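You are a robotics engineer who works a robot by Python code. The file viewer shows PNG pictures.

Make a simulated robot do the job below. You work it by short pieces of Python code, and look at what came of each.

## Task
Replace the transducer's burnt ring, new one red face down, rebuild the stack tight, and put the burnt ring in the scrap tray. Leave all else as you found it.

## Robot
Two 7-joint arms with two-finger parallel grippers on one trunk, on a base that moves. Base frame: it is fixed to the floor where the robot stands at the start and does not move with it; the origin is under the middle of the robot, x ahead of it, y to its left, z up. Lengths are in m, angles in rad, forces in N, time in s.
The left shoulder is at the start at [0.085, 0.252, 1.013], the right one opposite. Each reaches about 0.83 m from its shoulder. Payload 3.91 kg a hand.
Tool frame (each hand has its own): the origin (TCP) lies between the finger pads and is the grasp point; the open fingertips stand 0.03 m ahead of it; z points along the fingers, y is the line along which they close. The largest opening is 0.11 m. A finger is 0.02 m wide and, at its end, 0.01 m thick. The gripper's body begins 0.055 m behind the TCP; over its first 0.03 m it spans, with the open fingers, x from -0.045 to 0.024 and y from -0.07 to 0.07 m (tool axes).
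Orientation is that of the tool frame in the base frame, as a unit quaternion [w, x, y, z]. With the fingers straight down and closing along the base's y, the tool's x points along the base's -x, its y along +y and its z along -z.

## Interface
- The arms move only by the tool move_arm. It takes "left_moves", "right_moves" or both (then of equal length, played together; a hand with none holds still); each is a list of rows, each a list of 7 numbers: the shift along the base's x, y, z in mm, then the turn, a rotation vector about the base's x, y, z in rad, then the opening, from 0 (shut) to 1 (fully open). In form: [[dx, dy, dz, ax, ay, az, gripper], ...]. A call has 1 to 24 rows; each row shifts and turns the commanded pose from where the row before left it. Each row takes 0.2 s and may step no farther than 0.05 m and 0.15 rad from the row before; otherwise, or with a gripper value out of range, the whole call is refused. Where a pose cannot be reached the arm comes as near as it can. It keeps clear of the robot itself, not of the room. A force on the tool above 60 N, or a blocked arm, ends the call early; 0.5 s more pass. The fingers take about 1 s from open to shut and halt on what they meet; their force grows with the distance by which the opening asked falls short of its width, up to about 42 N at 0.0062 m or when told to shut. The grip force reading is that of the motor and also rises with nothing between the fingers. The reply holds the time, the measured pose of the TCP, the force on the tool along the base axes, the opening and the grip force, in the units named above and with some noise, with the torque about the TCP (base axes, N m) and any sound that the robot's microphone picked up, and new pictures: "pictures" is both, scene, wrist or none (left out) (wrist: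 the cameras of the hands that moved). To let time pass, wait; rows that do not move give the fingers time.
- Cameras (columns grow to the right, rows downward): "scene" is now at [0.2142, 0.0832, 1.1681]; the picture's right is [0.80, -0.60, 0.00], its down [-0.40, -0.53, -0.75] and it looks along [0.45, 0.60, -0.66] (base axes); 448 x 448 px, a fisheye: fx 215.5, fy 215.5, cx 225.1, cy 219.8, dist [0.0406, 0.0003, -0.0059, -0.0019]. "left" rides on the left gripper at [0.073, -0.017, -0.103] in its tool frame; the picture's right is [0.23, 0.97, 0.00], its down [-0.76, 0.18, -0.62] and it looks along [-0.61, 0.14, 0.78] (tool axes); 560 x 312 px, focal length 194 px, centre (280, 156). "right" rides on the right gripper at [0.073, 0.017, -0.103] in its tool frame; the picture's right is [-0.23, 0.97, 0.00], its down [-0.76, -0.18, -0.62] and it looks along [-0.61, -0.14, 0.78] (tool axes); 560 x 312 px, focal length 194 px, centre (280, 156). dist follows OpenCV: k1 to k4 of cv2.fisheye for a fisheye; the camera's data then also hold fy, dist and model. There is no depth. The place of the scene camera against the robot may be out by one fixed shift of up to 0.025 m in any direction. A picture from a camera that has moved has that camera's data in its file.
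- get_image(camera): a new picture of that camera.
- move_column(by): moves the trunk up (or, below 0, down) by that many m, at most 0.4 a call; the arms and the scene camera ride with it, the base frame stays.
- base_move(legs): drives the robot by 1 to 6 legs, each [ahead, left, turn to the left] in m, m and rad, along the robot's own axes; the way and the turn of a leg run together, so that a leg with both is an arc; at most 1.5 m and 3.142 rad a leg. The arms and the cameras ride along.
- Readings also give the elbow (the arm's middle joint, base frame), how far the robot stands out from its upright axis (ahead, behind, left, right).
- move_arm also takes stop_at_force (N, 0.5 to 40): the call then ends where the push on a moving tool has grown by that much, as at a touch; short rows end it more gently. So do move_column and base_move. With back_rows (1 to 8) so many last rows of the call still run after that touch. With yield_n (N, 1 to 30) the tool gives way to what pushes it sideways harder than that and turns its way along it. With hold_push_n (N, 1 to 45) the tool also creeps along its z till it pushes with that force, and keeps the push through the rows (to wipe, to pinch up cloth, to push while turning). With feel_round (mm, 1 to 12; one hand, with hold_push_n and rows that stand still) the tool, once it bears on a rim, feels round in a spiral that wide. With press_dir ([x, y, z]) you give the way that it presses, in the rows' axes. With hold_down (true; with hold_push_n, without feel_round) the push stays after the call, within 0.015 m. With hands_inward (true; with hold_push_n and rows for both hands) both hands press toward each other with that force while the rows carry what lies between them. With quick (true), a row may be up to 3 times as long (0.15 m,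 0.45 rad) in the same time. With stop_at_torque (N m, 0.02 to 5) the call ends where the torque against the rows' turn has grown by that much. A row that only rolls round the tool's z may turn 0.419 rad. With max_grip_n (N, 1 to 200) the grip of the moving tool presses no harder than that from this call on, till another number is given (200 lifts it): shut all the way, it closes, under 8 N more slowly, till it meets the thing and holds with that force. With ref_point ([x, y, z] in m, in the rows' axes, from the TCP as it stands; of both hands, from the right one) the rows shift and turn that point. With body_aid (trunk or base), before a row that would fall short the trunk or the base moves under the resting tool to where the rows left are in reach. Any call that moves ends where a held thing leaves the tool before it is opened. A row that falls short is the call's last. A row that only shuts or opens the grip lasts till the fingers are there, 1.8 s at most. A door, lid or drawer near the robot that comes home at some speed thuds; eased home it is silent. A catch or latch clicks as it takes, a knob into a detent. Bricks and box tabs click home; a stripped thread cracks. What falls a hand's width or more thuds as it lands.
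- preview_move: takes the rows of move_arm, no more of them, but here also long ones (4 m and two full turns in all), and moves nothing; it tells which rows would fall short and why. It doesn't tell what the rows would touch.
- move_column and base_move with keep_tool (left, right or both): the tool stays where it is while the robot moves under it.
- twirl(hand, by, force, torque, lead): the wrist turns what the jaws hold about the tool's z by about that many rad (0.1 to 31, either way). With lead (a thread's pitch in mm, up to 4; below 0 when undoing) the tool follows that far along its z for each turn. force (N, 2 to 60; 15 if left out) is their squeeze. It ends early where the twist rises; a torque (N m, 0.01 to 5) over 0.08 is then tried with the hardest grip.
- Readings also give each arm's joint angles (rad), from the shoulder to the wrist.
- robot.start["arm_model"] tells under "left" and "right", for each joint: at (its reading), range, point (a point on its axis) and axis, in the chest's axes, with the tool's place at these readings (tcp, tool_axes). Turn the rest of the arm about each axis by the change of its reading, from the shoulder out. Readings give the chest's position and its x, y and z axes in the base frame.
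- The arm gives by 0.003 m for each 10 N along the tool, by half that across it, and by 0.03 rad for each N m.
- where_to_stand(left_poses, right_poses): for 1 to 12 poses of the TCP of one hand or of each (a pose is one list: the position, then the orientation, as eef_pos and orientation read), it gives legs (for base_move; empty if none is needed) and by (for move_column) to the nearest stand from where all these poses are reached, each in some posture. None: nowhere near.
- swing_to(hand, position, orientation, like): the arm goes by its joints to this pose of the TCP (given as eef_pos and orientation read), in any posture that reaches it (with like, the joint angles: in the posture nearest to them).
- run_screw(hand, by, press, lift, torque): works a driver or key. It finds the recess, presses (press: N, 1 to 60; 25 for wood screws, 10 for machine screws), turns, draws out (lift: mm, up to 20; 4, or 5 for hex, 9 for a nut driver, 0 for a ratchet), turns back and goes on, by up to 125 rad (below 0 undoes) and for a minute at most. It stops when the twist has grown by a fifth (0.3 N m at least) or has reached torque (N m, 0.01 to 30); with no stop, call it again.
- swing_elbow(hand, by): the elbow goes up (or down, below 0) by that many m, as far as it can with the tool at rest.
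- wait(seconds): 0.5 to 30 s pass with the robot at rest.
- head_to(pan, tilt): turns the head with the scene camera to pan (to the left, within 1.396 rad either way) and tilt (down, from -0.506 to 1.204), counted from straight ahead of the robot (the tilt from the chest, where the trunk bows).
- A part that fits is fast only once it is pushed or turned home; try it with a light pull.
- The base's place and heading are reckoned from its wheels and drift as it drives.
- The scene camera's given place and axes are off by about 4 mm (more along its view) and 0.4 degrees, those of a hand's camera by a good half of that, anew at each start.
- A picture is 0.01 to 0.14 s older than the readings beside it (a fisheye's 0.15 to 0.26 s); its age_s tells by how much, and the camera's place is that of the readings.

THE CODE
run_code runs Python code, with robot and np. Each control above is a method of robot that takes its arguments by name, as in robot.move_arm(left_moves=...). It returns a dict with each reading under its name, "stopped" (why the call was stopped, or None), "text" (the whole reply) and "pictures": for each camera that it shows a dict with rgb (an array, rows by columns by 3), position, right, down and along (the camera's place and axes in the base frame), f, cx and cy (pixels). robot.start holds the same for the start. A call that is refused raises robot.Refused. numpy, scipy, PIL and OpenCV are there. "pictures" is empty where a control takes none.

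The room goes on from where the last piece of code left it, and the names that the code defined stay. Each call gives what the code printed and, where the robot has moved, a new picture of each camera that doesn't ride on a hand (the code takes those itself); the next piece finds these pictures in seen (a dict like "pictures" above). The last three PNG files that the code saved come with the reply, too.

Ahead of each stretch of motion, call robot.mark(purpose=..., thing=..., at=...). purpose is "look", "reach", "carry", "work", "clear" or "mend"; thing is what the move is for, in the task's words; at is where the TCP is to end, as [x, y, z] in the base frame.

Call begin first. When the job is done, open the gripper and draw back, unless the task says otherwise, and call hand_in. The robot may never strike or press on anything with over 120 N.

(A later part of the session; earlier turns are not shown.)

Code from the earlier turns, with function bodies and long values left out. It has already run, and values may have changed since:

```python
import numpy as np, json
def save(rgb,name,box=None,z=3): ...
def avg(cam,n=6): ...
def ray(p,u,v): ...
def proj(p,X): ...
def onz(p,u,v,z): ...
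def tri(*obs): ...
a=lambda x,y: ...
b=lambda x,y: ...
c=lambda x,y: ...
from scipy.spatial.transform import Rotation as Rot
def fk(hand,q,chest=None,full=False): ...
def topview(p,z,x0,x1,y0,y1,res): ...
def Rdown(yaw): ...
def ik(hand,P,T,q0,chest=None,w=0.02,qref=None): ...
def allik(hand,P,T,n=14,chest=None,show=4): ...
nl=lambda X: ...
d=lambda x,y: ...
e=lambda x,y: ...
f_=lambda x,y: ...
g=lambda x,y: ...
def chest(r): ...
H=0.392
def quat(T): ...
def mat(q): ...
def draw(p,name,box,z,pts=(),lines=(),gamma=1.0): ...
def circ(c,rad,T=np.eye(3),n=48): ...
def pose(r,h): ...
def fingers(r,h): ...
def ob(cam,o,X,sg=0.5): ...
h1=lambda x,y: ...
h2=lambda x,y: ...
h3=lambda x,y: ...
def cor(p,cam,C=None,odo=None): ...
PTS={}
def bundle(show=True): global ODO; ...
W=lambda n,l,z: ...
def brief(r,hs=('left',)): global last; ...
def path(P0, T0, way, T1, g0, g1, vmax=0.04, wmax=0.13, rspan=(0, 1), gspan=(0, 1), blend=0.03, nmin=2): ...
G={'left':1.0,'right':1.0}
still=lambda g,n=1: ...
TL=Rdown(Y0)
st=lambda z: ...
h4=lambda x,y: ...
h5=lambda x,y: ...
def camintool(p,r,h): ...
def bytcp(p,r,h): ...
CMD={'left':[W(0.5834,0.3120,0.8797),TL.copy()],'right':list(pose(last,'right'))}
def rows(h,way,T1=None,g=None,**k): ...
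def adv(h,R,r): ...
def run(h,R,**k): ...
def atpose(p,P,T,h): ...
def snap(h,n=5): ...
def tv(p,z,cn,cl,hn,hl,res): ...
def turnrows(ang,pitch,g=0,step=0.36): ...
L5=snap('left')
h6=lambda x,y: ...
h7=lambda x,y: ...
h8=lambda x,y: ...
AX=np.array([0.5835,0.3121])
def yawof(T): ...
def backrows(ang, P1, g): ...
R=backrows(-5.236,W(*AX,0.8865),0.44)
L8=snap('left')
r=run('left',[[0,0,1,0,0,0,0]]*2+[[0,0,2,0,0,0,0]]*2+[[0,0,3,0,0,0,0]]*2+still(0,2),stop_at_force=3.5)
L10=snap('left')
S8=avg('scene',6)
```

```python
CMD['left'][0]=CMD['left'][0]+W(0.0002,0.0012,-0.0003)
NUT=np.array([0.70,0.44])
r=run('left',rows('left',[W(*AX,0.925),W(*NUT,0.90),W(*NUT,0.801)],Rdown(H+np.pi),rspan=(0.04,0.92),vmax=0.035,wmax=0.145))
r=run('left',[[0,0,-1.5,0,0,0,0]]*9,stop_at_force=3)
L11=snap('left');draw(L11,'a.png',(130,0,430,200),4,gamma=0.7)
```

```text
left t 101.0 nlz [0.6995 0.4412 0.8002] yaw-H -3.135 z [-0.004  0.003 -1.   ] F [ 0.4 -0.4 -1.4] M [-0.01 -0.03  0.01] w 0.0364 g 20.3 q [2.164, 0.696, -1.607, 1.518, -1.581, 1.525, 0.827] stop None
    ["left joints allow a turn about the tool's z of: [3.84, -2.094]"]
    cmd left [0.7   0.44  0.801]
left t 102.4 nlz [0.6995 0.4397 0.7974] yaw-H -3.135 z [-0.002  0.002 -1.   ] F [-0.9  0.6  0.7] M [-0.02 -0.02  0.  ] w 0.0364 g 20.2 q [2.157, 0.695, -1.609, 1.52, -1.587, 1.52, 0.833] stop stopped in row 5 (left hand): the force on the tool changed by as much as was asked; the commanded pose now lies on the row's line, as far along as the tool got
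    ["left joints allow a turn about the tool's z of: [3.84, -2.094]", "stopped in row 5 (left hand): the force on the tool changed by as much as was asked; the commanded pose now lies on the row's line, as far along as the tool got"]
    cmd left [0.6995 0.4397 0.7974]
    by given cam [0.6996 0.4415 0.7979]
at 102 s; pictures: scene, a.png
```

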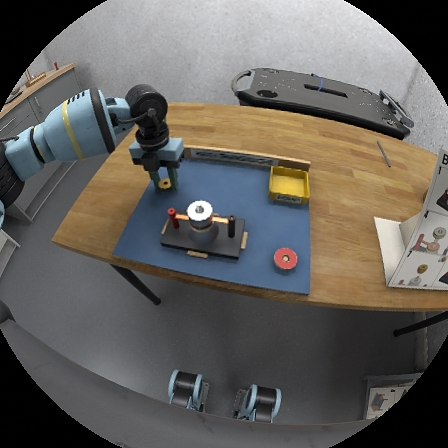

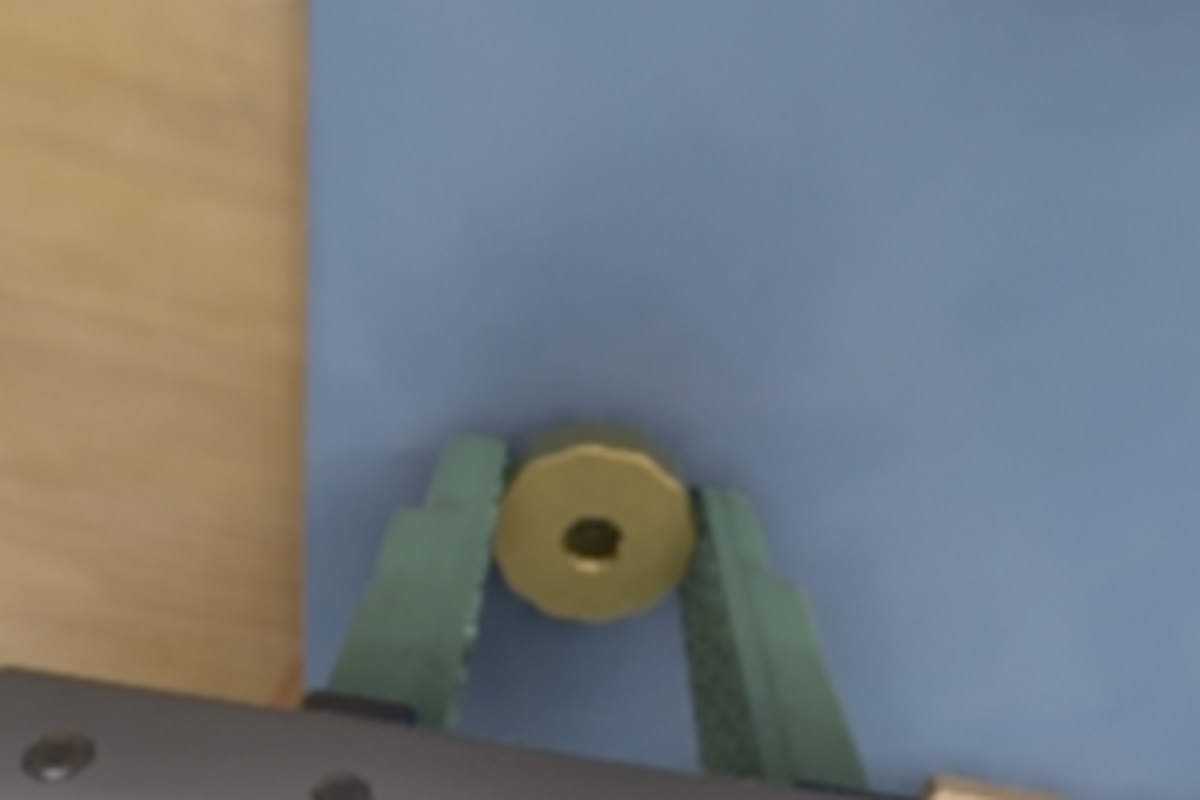

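```python
def adv(h,R,r):
    if r['stopped']:
        R_=np.array(R);d=R_[:,:3].sum(0);P,T=pose(r,h)
        if 'as much as was asked' in r['stopped'] and np.linalg.norm(d)>0 and np.abs(R_[:,3:6]).sum()<1e-3:
            d/=np.linalg.norm(d);CMD[h][0]=CMD[h][0]+d*((P-CMD[h][0])@d)
        else: CMD[h]=[P,T]
    else:
        for x in R: CMD[h]=[CMD[h][0]+np.array(x[:3])/1000,Rot.from_rotvec(x[3:6]).as_matrix()@CMD[h][1]]
    G[h]=R[-1][6];print('    cmd',h,nl(CMD[h][0]))
CMD['left']=[W(*NUT,0.7975),Rdown(H+np.pi)];NUTZ=0.7978
robot.mark(purpose='clear',thing='stack nut',at=list(W(*NUT,0.85)))
r=run('left',still(0.5))
L12=snap('left')
robot.mark(purpose='reach',thing='back mass of the stack',at=list(W(*AX,0.860)))
r=run('left',rows('left',[W(*NUT,0.89),W(*AX,0.925),W(*AX,0.885)],TL,0.58,rspan=(0.1,0.9),gspan=(.1,.5),vmax=0.04,wmax=0.145))
L13=snap('left');draw(cor(L13,'left'),'a.png',(200,0,360,190),6,pts=[PTS[k] for k in('nut','black','red','clN')],lines=[circ(st(.845),.0225)],gamma=0.7)
draw(L12,'b.png',(130,0,430,200),4,gamma=0.7)
```

```text
left t 102.9 nlz [0.6991 0.4401 0.7967] yaw-H -3.135 z [-0.002  0.002 -1.   ] F [-0.4 -0.1 -0.2] M [-0.02 -0.03 -0.01] w 0.0556 g 0.2 q [2.157, 0.693, -1.609, 1.52, -1.587, 1.52, 0.833] stop None
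    ['left_mean force: [-0.18, 0.38, -0.09]', 'right_mean force: [0.25, 0.3, 0.39]', "left joints allow a turn about the tool's z of: [3.84, -2.094]"]
    cmd left [0.7    0.44   0.7975]
    by given cam [0.6999 0.4408 0.7983]
left t 106.6 nlz [0.5818 0.3127 0.8842] yaw-H 1.573 z [-0.002  0.003 -1.   ] F [-0.2 -0.4  0.1] M [-0.   -0.01  0.01] w 0.0637 g 0.0 q [2.285, 0.555, -1.491, 1.916, -1.447, 1.669, -0.197] stop None
    ["left joints allow a turn about the tool's z of: [2.793, -3.142]"]
    cmd left [0.5835 0.3121 0.885 ]
    by given cam [0.583  0.3128 0.8848]
at 107 s; pictures: scene, a.png, b.png
```

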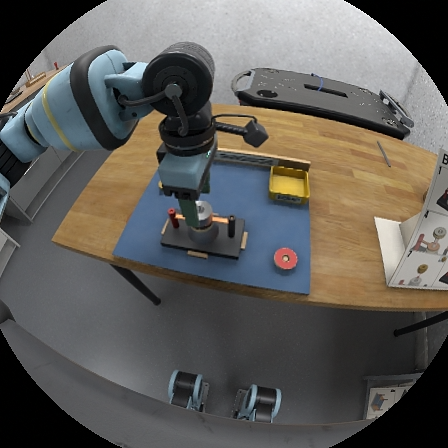

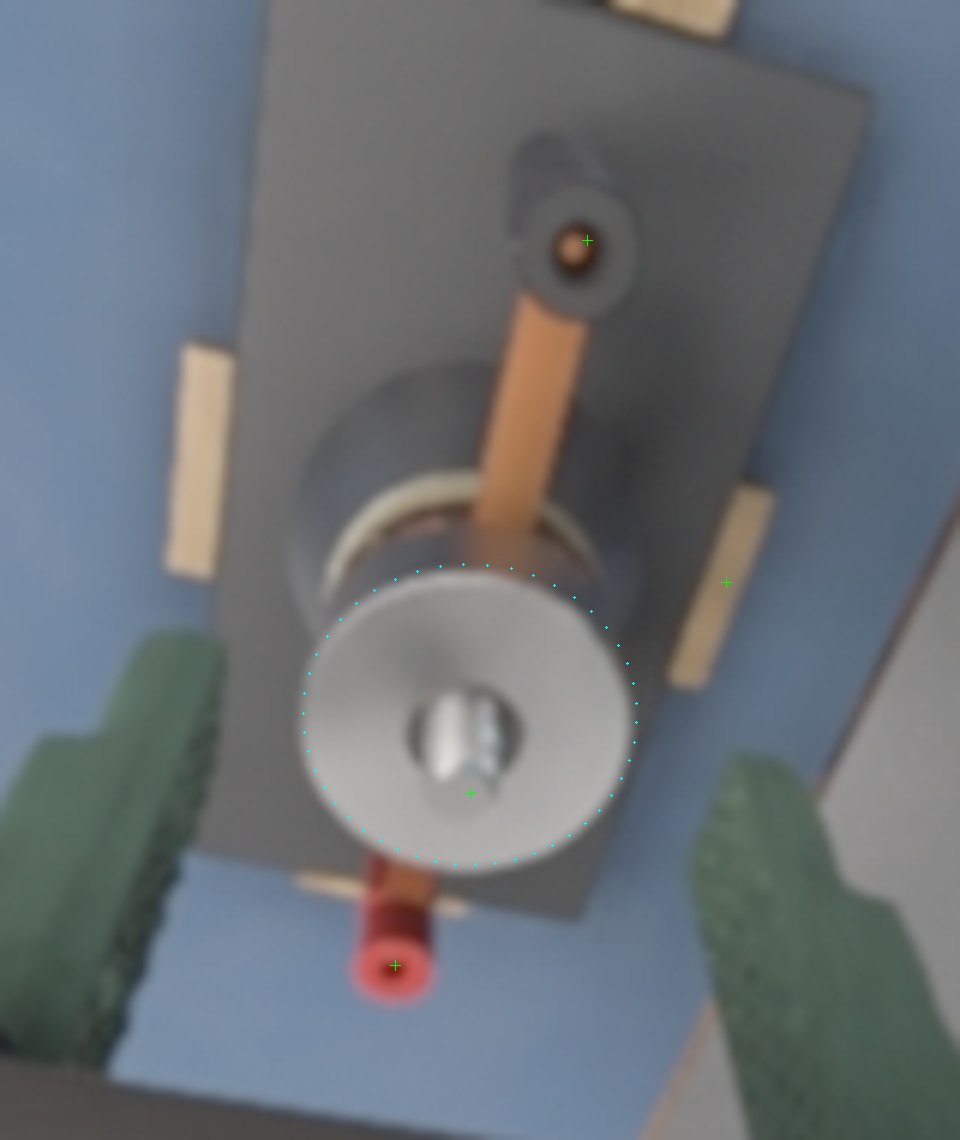

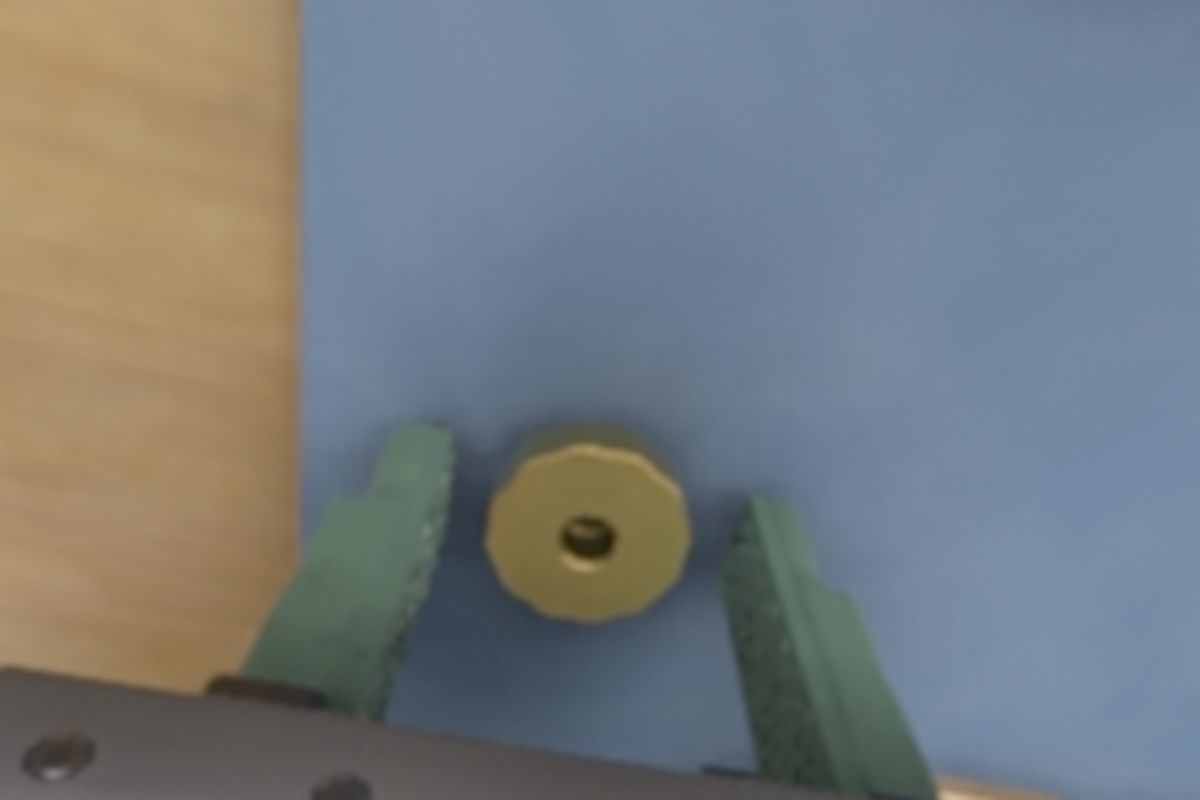

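```python
CMD['left'][0]+=W(-0.0005,0,0)
r=run('left',rows('left',W(*AX,0.861),TL,0.5,vmax=0.012)+still(0),max_grip_n=30)
L14=snap('left');draw(cor(L14,'left'),'a.png',(200,0,360,200),5,pts=[PTS[k] for k in('nut','black','red','clN')],lines=[circ(st(.845),.0225)],gamma=0.7)
MASS=np.array([0.70,0.365])
robot.mark(purpose='carry',thing='back mass of the stack',at=list(W(*MASS,0.80)))
r=run('left',rows('left',W(*AX,0.906),vmax=0.005),stop_at_force=9)
L15=snap('left');draw(cor(L15,'left'),'b.png',(200,0,360,200),5,pts=[PTS[k] for k in('nut','black','red','clN')],gamma=0.7)
S9=avg('scene',6);draw(S9,'c.png',(150,160,260,270),8,gamma=0.7)
```

```text
left t 108.6 nlz [0.5846 0.3142 0.8609] yaw-H 1.573 z [-0.002  0.003 -1.   ] F [ 0.5 -0.4  0.2] M [0.01 0.02 0.02] w 0.0434 g 25.8 q [2.243, 0.562, -1.515, 1.927, -1.496, 1.637, -0.199] stop None
    ["left joints allow a turn about the tool's z of: [2.793, -3.142]"]
    cmd left [0.5835 0.3121 0.861 ]
    by given cam [0.5831 0.3136 0.8603]
left t 111.5 nlz [0.5838 0.3119 0.9061] yaw-H 1.573 z [-0.002  0.003 -1.   ] F [-0.2  0.5 -2. ] M [0.01 0.02 0.03] w 0.0434 g 25.4 q [2.309, 0.55, -1.456, 1.899, -1.414, 1.709, -0.202] stop None
    ["left joints allow a turn about the tool's z of: [2.793, -3.316]"]
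    cmd left [0.5835 0.3121 0.906 ]
    by given cam [0.5828 0.3131 0.9061]
at 112 s; pictures: scene, a.png, b.png, c.png
```

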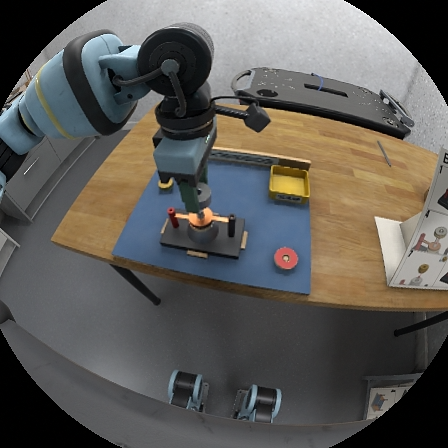

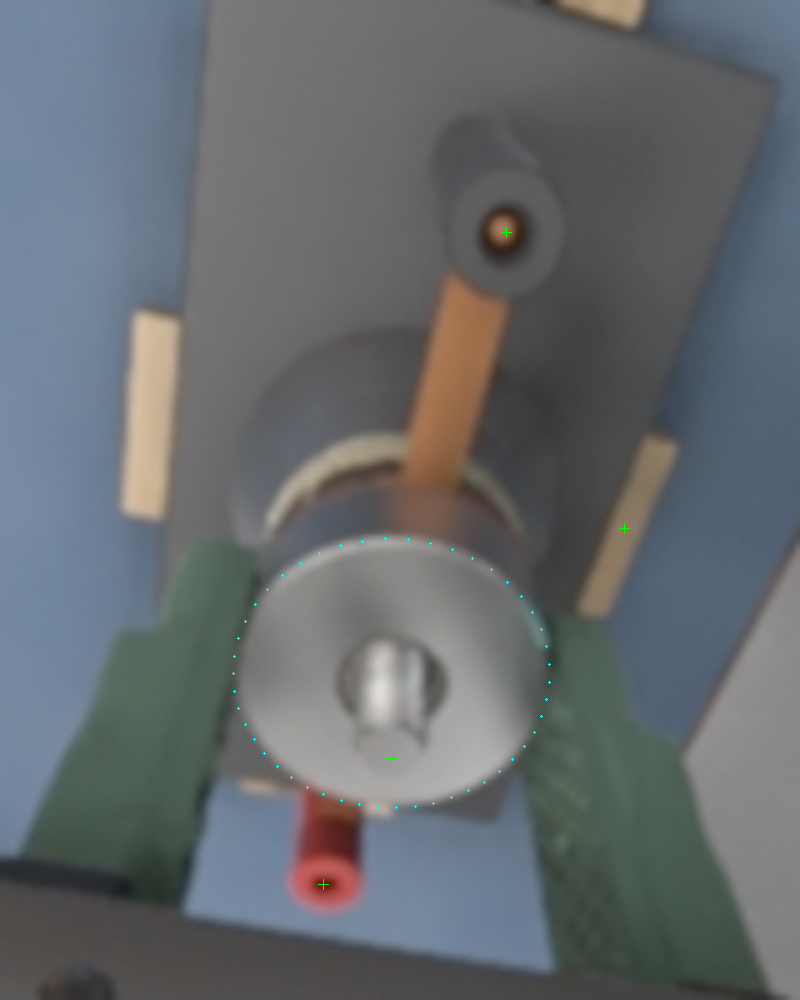

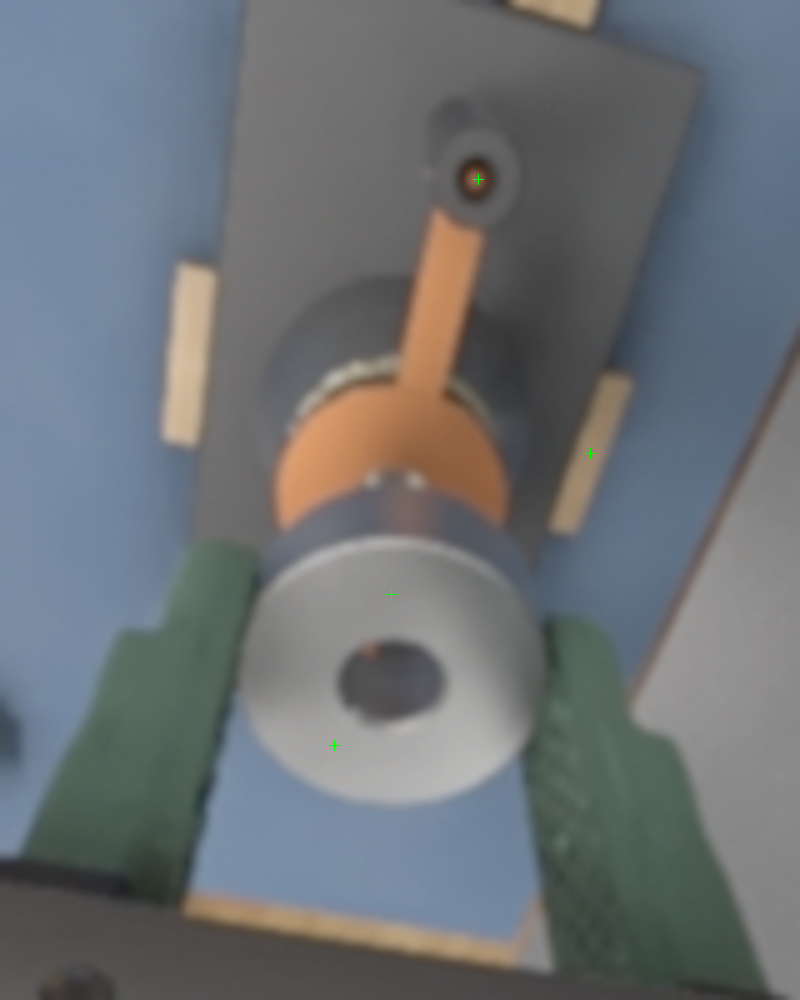

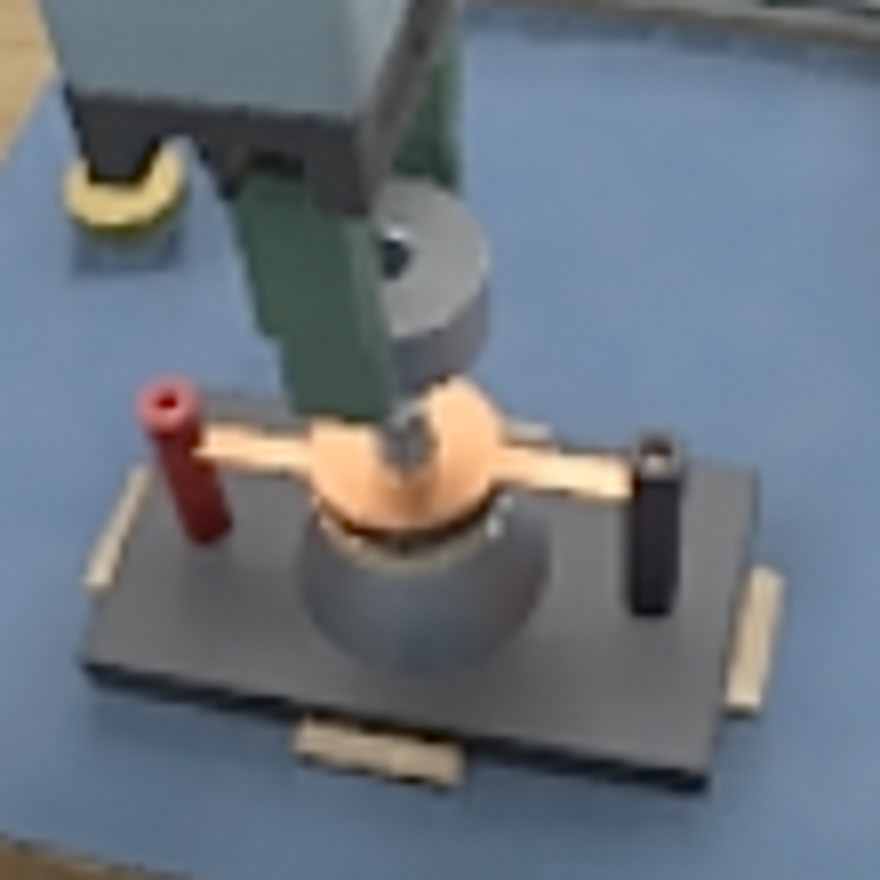

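```python
r=run('left',rows('left',[W(*AX,0.922),W(*MASS,0.905),W(*MASS,0.809)],vmax=0.03))
r=run('left',[[0,0,-1.5,0,0,0,0]]*9,stop_at_force=3.5)
L16=snap('left');draw(L16,'a.png',(200,0,360,200),5,gamma=0.7)
```

```text
left t 114.0 nlz [0.7002 0.365  0.8089] yaw-H 1.576 z [ 0.001  0.003 -1.   ] F [-0.8  0.6 -1.8] M [-0.03 -0.01  0.01] w 0.0434 g 25.2 q [2.133, 0.531, -1.538, 1.482, -1.616, 1.576, -0.618] stop None
    ["left joints allow a turn about the tool's z of: [2.269, -3.665]"]
    cmd left [0.7   0.365 0.809]
left t 116.1 nlz [0.6997 0.3647 0.7963] yaw-H 1.573 z [ 0.003  0.002 -1.   ] F [ 0.8 -1.  -1. ] M [ 0.   -0.02 -0.01] w 0.0434 g 25.4 q [2.129, 0.531, -1.569, 1.484, -1.618, 1.543, -0.614] stop None
    ["left joints allow a turn about the tool's z of: [2.269, -3.665]"]
    cmd left [0.7    0.365  0.7955]
    by given cam [0.7005 0.3645 0.7971]
at 116 s; pictures: scene, a.png
```

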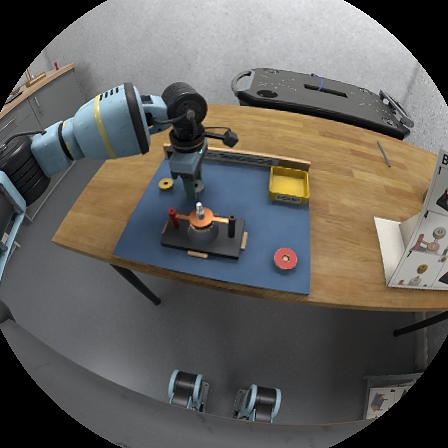

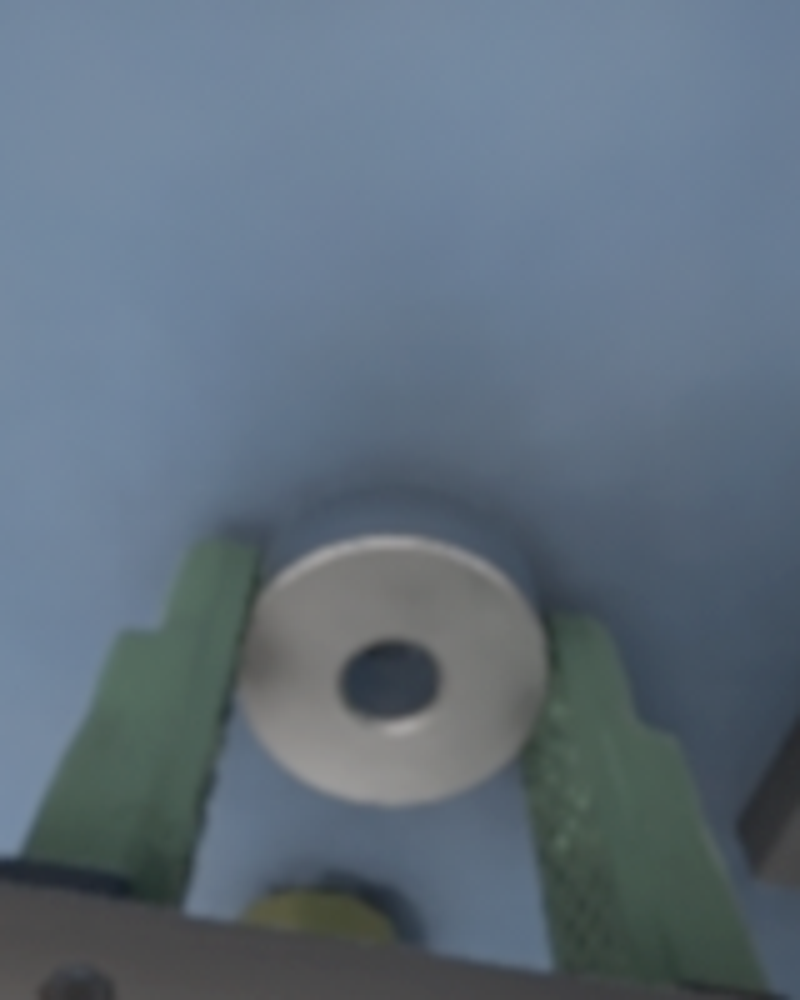

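```python
r=run('left',[[0,0,-1,0,0,0,0]]*7,stop_at_force=2.5)
S10=avg('scene',10);draw(cor(S10,'scene'),'a.png',(160,190,250,260),13,pts=[PTS[k] for k in('black','red')]+[st(z) for z in(.86,.85,.84,.83,.82)]+[W(*nl(PTS['black'])[:2],z) for z in(.82,.81)],gamma=0.7)
```

```text
left t 117.1 nlz [0.6996 0.3648 0.7963] yaw-H 1.573 z [-0.001  0.004 -1.   ] F [ 0.6 -0.9 -1.8] M [-0.02 -0.   -0.03] w 0.0434 g 25.2 q [2.129, 0.531, -1.567, 1.484, -1.616, 1.545, -0.614] stop stopped in row 2 (left hand): the force on the tool changed by as much as was asked; the commanded pose now lies on the row's line, as far along as the tool got
    ["left joints allow a turn about the tool's z of: [2.269, -3.665]", "stopped in row 2 (left hand): the force on the tool changed by as much as was asked; the commanded pose now lies on the row's line, as far along as the tool got"]
Traceback (most recent call last):
  File "code31", line 2, in <module>
    r=run('left',[[0,0,-1,0,0,0,0]]*7,stop_at_force=2.5)
  File "code19", line 14, in run
    r=robot.move_arm(**{h+'_moves':R[i:i+24]},**k);brief(r,(h,));adv(h,R[i:i+24],r)
                                                                 ~~~^^^^^^^^^^^^^^^
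  File "code28", line 6, in adv
    d/=np.linalg.norm(d);CMD[h][0]=CMD[h][0]+d*((P-CMD[h][0])@d)
    ^^^^^^^^^^^^^^^^^^^^
numpy._core._exceptions._UFuncOutputCastingError: Cannot cast ufunc 'divide' output from dtype('float64') to dtype('int64') with casting rule 'same_kind'
at 117 s; pictures: scene
```

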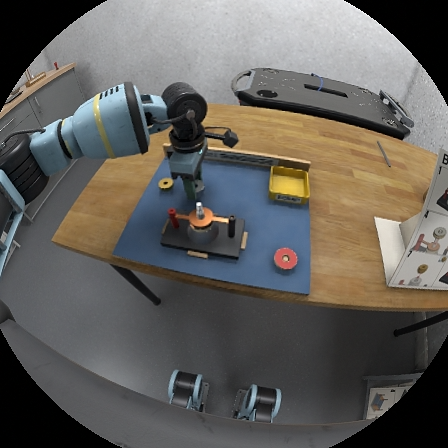

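```python
def adv(h,R,r):
    if r['stopped']:
        R_=np.array(R,float);d=R_[:,:3].sum(0);P,T=pose(r,h)
        if 'as much as was asked' in r['stopped'] and np.linalg.norm(d)>0 and np.abs(R_[:,3:6]).sum()<1e-3:
            d/=np.linalg.norm(d);CMD[h][0]=CMD[h][0]+d*((P-CMD[h][0])@d)
        else: CMD[h]=[P,T]
    else:
        for x in R: CMD[h]=[CMD[h][0]+np.array(x[:3])/1000,Rot.from_rotvec(x[3:6]).as_matrix()@CMD[h][1]]
    G[h]=R[-1][6];print('    cmd',h,nl(CMD[h][0]))
CMD['left'][0]=W(*MASS,0.7962);MASSZ=0.7962
S10=avg('scene',10);draw(cor(S10,'scene'),'a.png',(150,170,250,260),12,pts=[PTS[k] for k in('black','red')]+[st(z) for z in(.86,.85,.84,.83,.82)]+[W(*nl(PTS['black'])[:2],z) for z in(.82,.81)]+[W(*NUT,.780)],lines=[circ(W(*NUT,.759),.018)],gamma=0.7)
draw(cor(L5,'left'),'b.png',(180,50,370,160),7,lines=[circ(W(*nl(PTS['black'])[:2],z),.0072,n=24) for z in(.8365,.8225)]+[circ(W(*nl(PTS['red'])[:2],z),.0072,n=24) for z in(.8277,.8137)]+[[W(.5835+.0045,.26,.8225),W(.5835+.0045,.29,.8225)],[W(.5835+.0045,.335,.8137),W(.5835+.0045,.365,.8137)]],gamma=0.7)
```

```text
at 117 s; pictures: a.png, b.png
```

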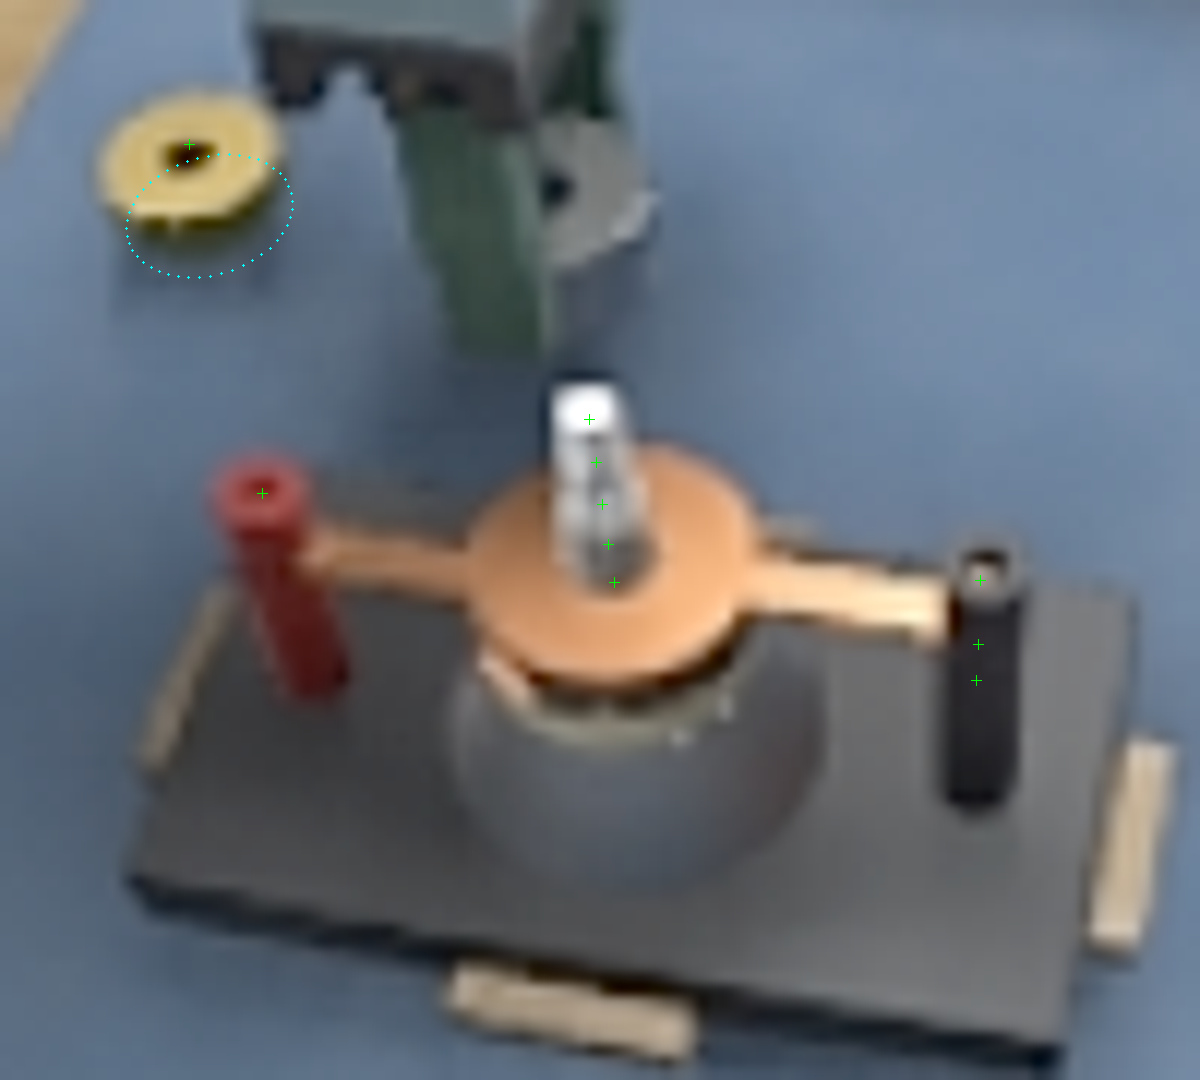

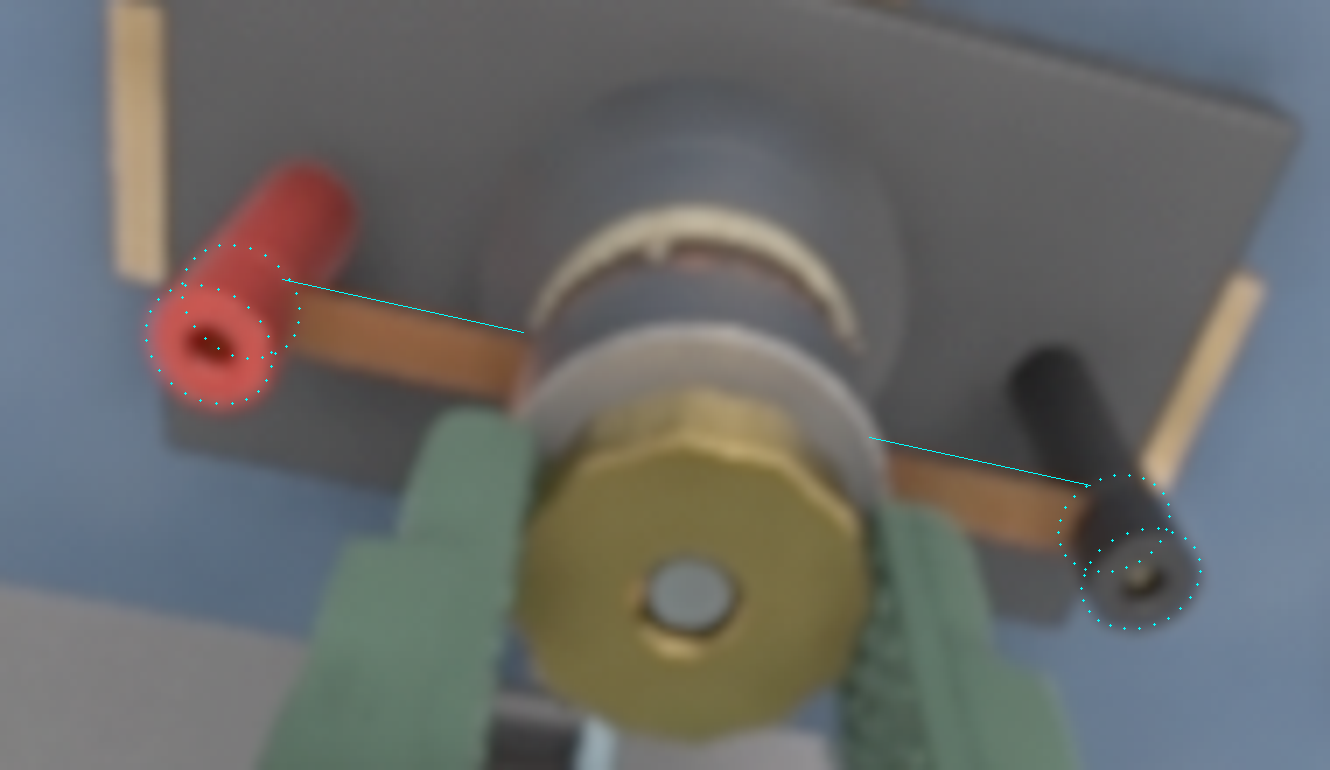

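```python
BK=np.array([0.5834,0.2545])
robot.mark(purpose='clear',thing='back mass of the stack',at=list(W(*MASS,0.85)))
r=run('left',still(0.56))
L17=snap('left')
robot.mark(purpose='reach',thing='black electrode of the stack',at=list(W(*BK,0.8565)))
r=run('left',rows('left',[W(*MASS,0.89),W(*BK,0.915),W(*BK,0.872)],TL,0.3,gspan=(.2,.7),vmax=0.04))
L18=snap('left');draw(cor(L18,'left'),'a.png',(215,70,345,205),7,pts=[PTS[k] for k in('nut','black','red','clN')],lines=[circ(st(.8245),.022),circ(W(*BK,.8365),.0072,n=24)],gamma=0.7)
S11=avg('scene',6);draw(cor(S11,'scene'),'b.png',(170,170,270,260),10,pts=[PTS[k] for k in('black','red')],lines=fingers(r,'left'),gamma=0.7)
```

```text
left t 117.6 nlz [0.6998 0.3648 0.7964] yaw-H 1.573 z [-0.001  0.004 -1.   ] F [-0.2  0.2 -1.1] M [-0.02 -0.01  0.01] w 0.0612 g 0.1 q [2.129, 0.529, -1.567, 1.482, -1.616, 1.545, -0.614] stop None
    ['left_mean force: [0.03, 0.09, -0.63]', 'right_mean force: [-0.08, 0.22, -0.16]', "left joints allow a turn about the tool's z of: [2.269, -3.665]"]
    cmd left [0.7    0.365  0.7962]
    by given cam [0.7003 0.3648 0.7973]
left t 119.8 nlz [0.5821 0.2542 0.8705] yaw-H 1.573 z [ 0.003  0.002 -1.   ] F [ 0.5  0.8 -0.2] M [-0.01 -0.03  0.  ] w 0.0335 g 0.1 q [2.25, 0.391, -1.503, 1.826, -1.489, 1.646, -0.127] stop None
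    ["left joints allow a turn about the tool's z of: [2.793, -3.142]"]
    cmd left [0.5834 0.2545 0.872 ]
    by given cam [0.5835 0.2546 0.8696]
at 120 s; pictures: scene, a.png, b.png
```

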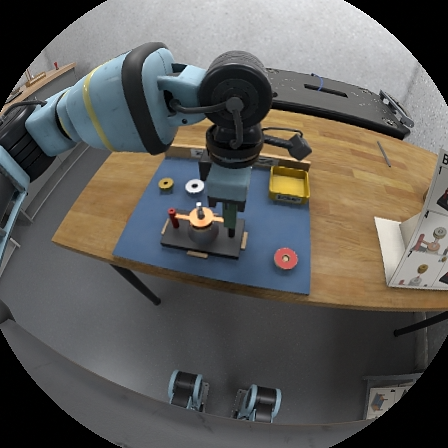

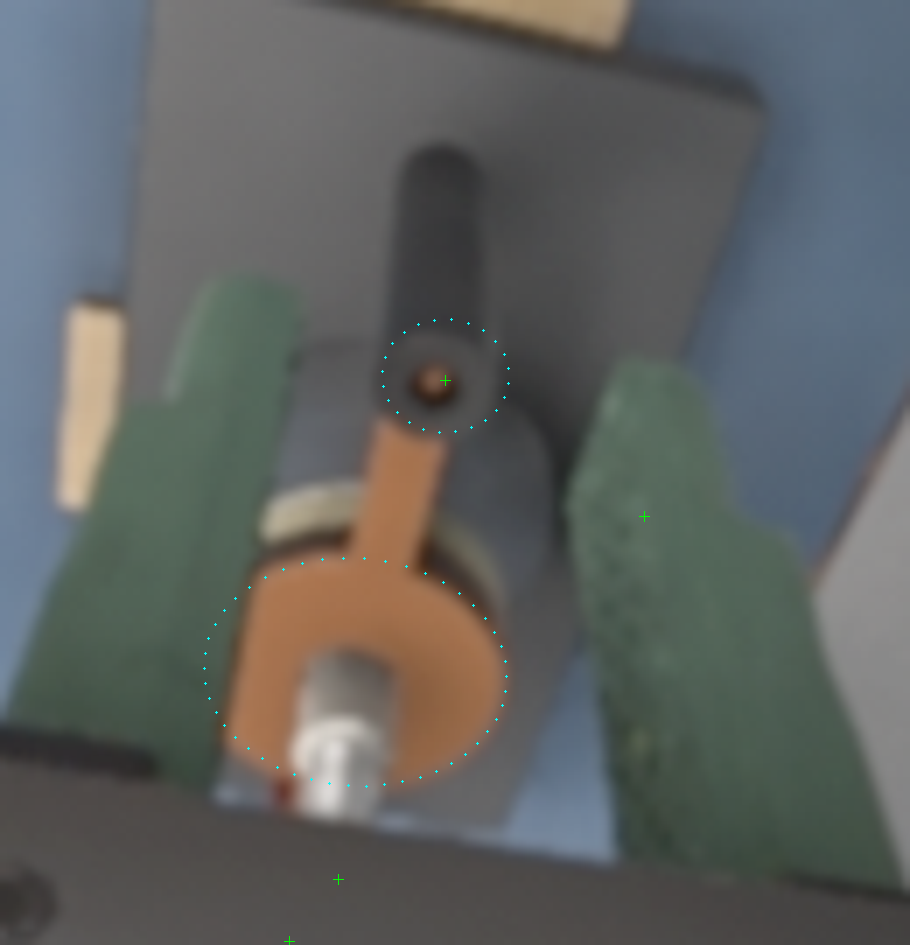

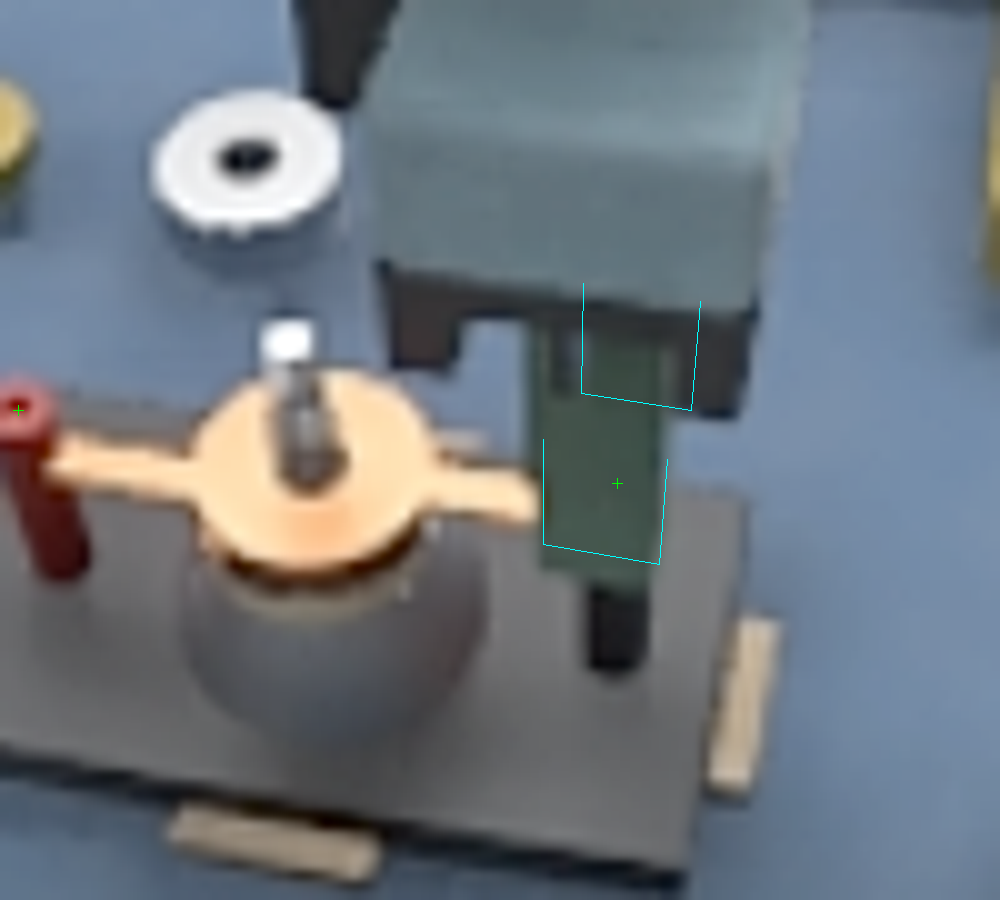

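```python
CMD['left'][0]+=W(-0.0005,0,-0.0012)
r=run('left',rows('left',W(*BK,0.8567),TL,0.2,vmax=0.008)+still(0),max_grip_n=200)
L19=snap('left');draw(cor(L19,'left'),'a.png',(215,70,345,205),6,pts=[PTS[k] for k in('nut','black','red','clN')],lines=[circ(st(.8245),.022),circ(W(*BK,.8365),.0072,n=24)],gamma=0.7)
EL=np.array([0.70,0.245])
robot.mark(purpose='carry',thing='black electrode of the stack',at=list(W(*EL,0.794)))
r=run('left',[[0,0,1.,0,0,0,0]]*2+[[0,0,2.,0,0,0,0]]*2+[[0,0,3.,0,0,0,0]]*3,stop_at_force=8)
L20=snap('left');draw(cor(L20,'left'),'b.png',(215,70,345,205),6,pts=[PTS[k] for k in('nut','black','red','clN')],gamma=0.7)
S12=avg('scene',6);draw(cor(S12,'scene'),'c.png',(170,170,270,260),9,gamma=0.7)
```

```text
left t 121.1 nlz [0.5834 0.2561 0.8558] yaw-H 1.573 z [ 0.003  0.002 -1.   ] F [ 0.5 -0.   0.7] M [ 0.01 -0.02  0.  ] w 0.012 g 42.1 q [2.225, 0.394, -1.518, 1.831, -1.517, 1.628, -0.131] stop None
    ["left joints allow a turn about the tool's z of: [2.793, -3.142]"]
    cmd left [0.5834 0.2545 0.8567]
    by given cam [0.5838 0.256  0.8568]
left t 122.9 nlz [0.5835 0.2558 0.8723] yaw-H 1.573 z [ 0. -0. -1.] F [-0.3  0.  -1. ] M [-0.01  0.    0.  ] w 0.012 g 42.1 q [2.25, 0.393, -1.497, 1.826, -1.487, 1.651, -0.133] stop None
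    ["left joints allow a turn about the tool's z of: [2.793, -3.142]"]
    cmd left [0.5834 0.2545 0.8717]
    by given cam [0.5846 0.2558 0.8721]
at 123 s; pictures: scene, a.png, b.png, c.png
```

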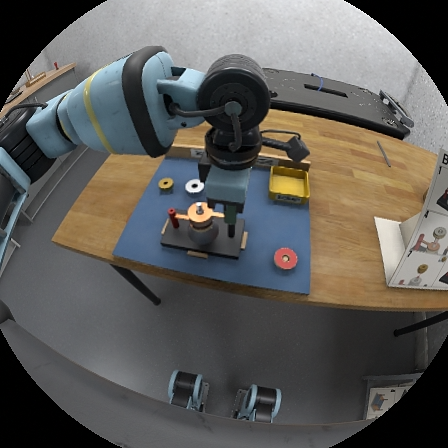

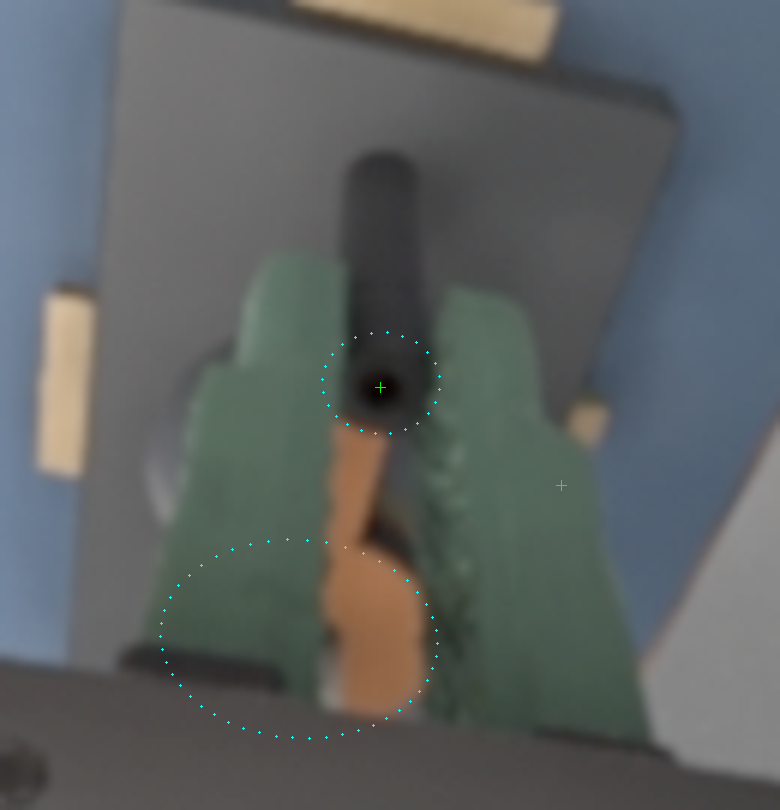

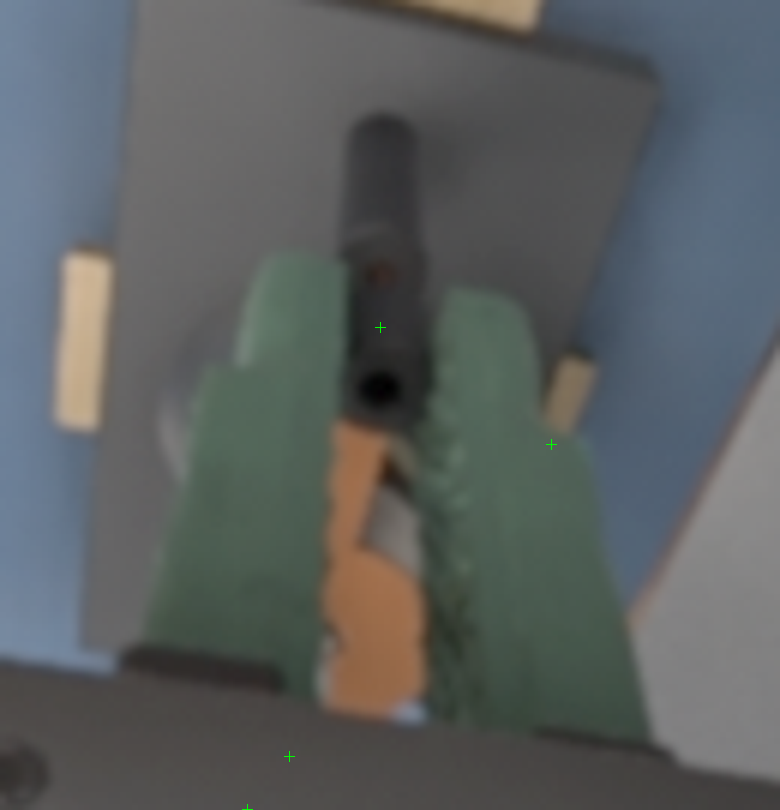

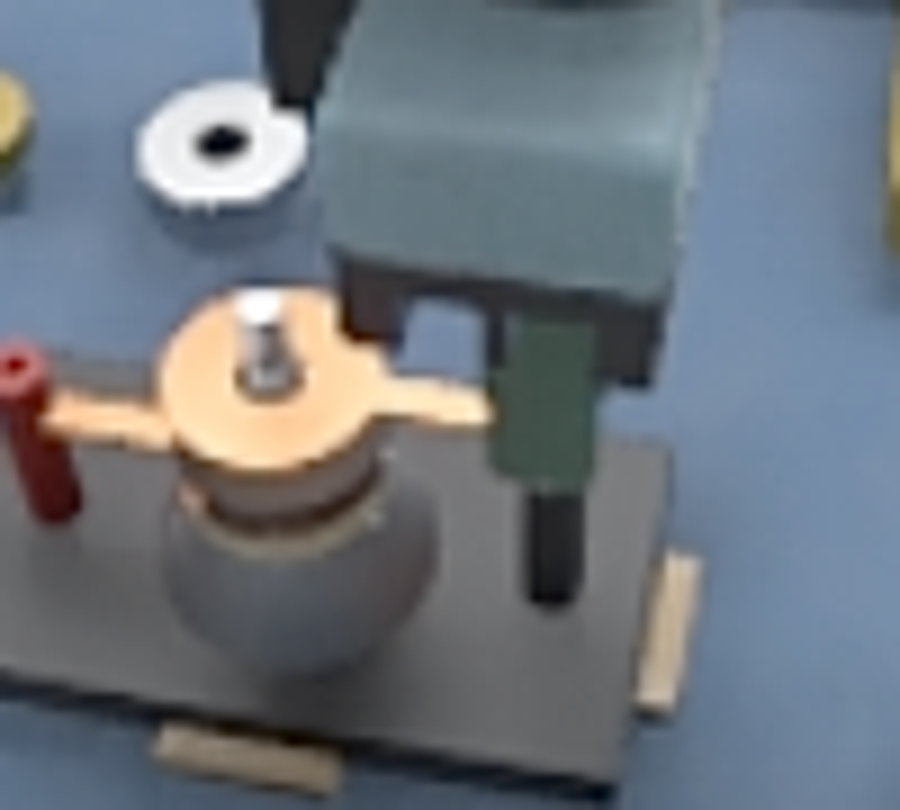

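```python
r=run('left',rows('left',W(*BK,0.899),vmax=0.005),stop_at_force=6)
L21=snap('left');S13=avg('scene',8);draw(cor(S13,'scene'),'a.png',(170,170,270,260),9,gamma=0.9)
if not r['stopped']:
    r=run('left',rows('left',[W(*BK,0.915),W(*EL,0.905),W(*EL,0.801)],vmax=0.03))
    r=run('left',[[0,0,-1.5,0,0,0,0]]*9,stop_at_force=2.5)
L22=snap('left');draw(L22,'b.png',(215,70,345,205),6,gamma=0.7)
S14=avg('scene',10);draw(cor(S14,'scene'),'c.png',(160,170,260,260),12,lines=[circ(st(.8225),.022),circ(st(.8155),.022)],gamma=0.7)
```

```text
left t 124.8 nlz [0.5827 0.2541 0.8998] yaw-H 1.573 z [ 0.002  0.001 -1.   ] F [-0.5  0.1  1.1] M [-0.01  0.01 -0.02] w 0.012 g 41.9 q [2.288, 0.386, -1.463, 1.808, -1.442, 1.691, -0.133] stop None
    ["left joints allow a turn about the tool's z of: [2.793, -3.142]"]
    cmd left [0.5834 0.2545 0.899 ]
    by given cam [0.5832 0.2555 0.8995]
left t 127.2 nlz [0.7007 0.2465 0.8027] yaw-H 1.573 z [ 0.002  0.001 -1.   ] F [-0.1  0.9  0.4] M [0.01 0.01 0.01] w 0.012 g 41.9 q [2.145, 0.23, -1.578, 1.299, -1.604, 1.546, -0.499] stop None
    ["left joints allow a turn about the tool's z of: [2.443, -3.491]"]
    cmd left [0.7   0.245 0.801]
left t 129.2 nlz [0.7009 0.2447 0.794 ] yaw-H 1.573 z [ 0.003  0.002 -1.   ] F [-0.  -0.3  0.3] M [0.   0.   0.02] w 0.012 g 42.3 q [2.133, 0.225, -1.583, 1.293, -1.613, 1.536, -0.501] stop stopped in row 7 (left hand): the force on the tool changed by as much as was asked; the commanded pose now lies on the row's line, as far along as the tool got
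    ["left joints allow a turn about the tool's z of: [2.443, -3.491]", "stopped in row 7 (left hand): the force on the tool changed by as much as was asked; the commanded pose now lies on the row's line, as far along as the tool got"]
    cmd left [0.7   0.245 0.794]
    by given cam [0.701  0.2474 0.7936]
at 129 s; pictures: scene, a.png, b.png, c.png
```

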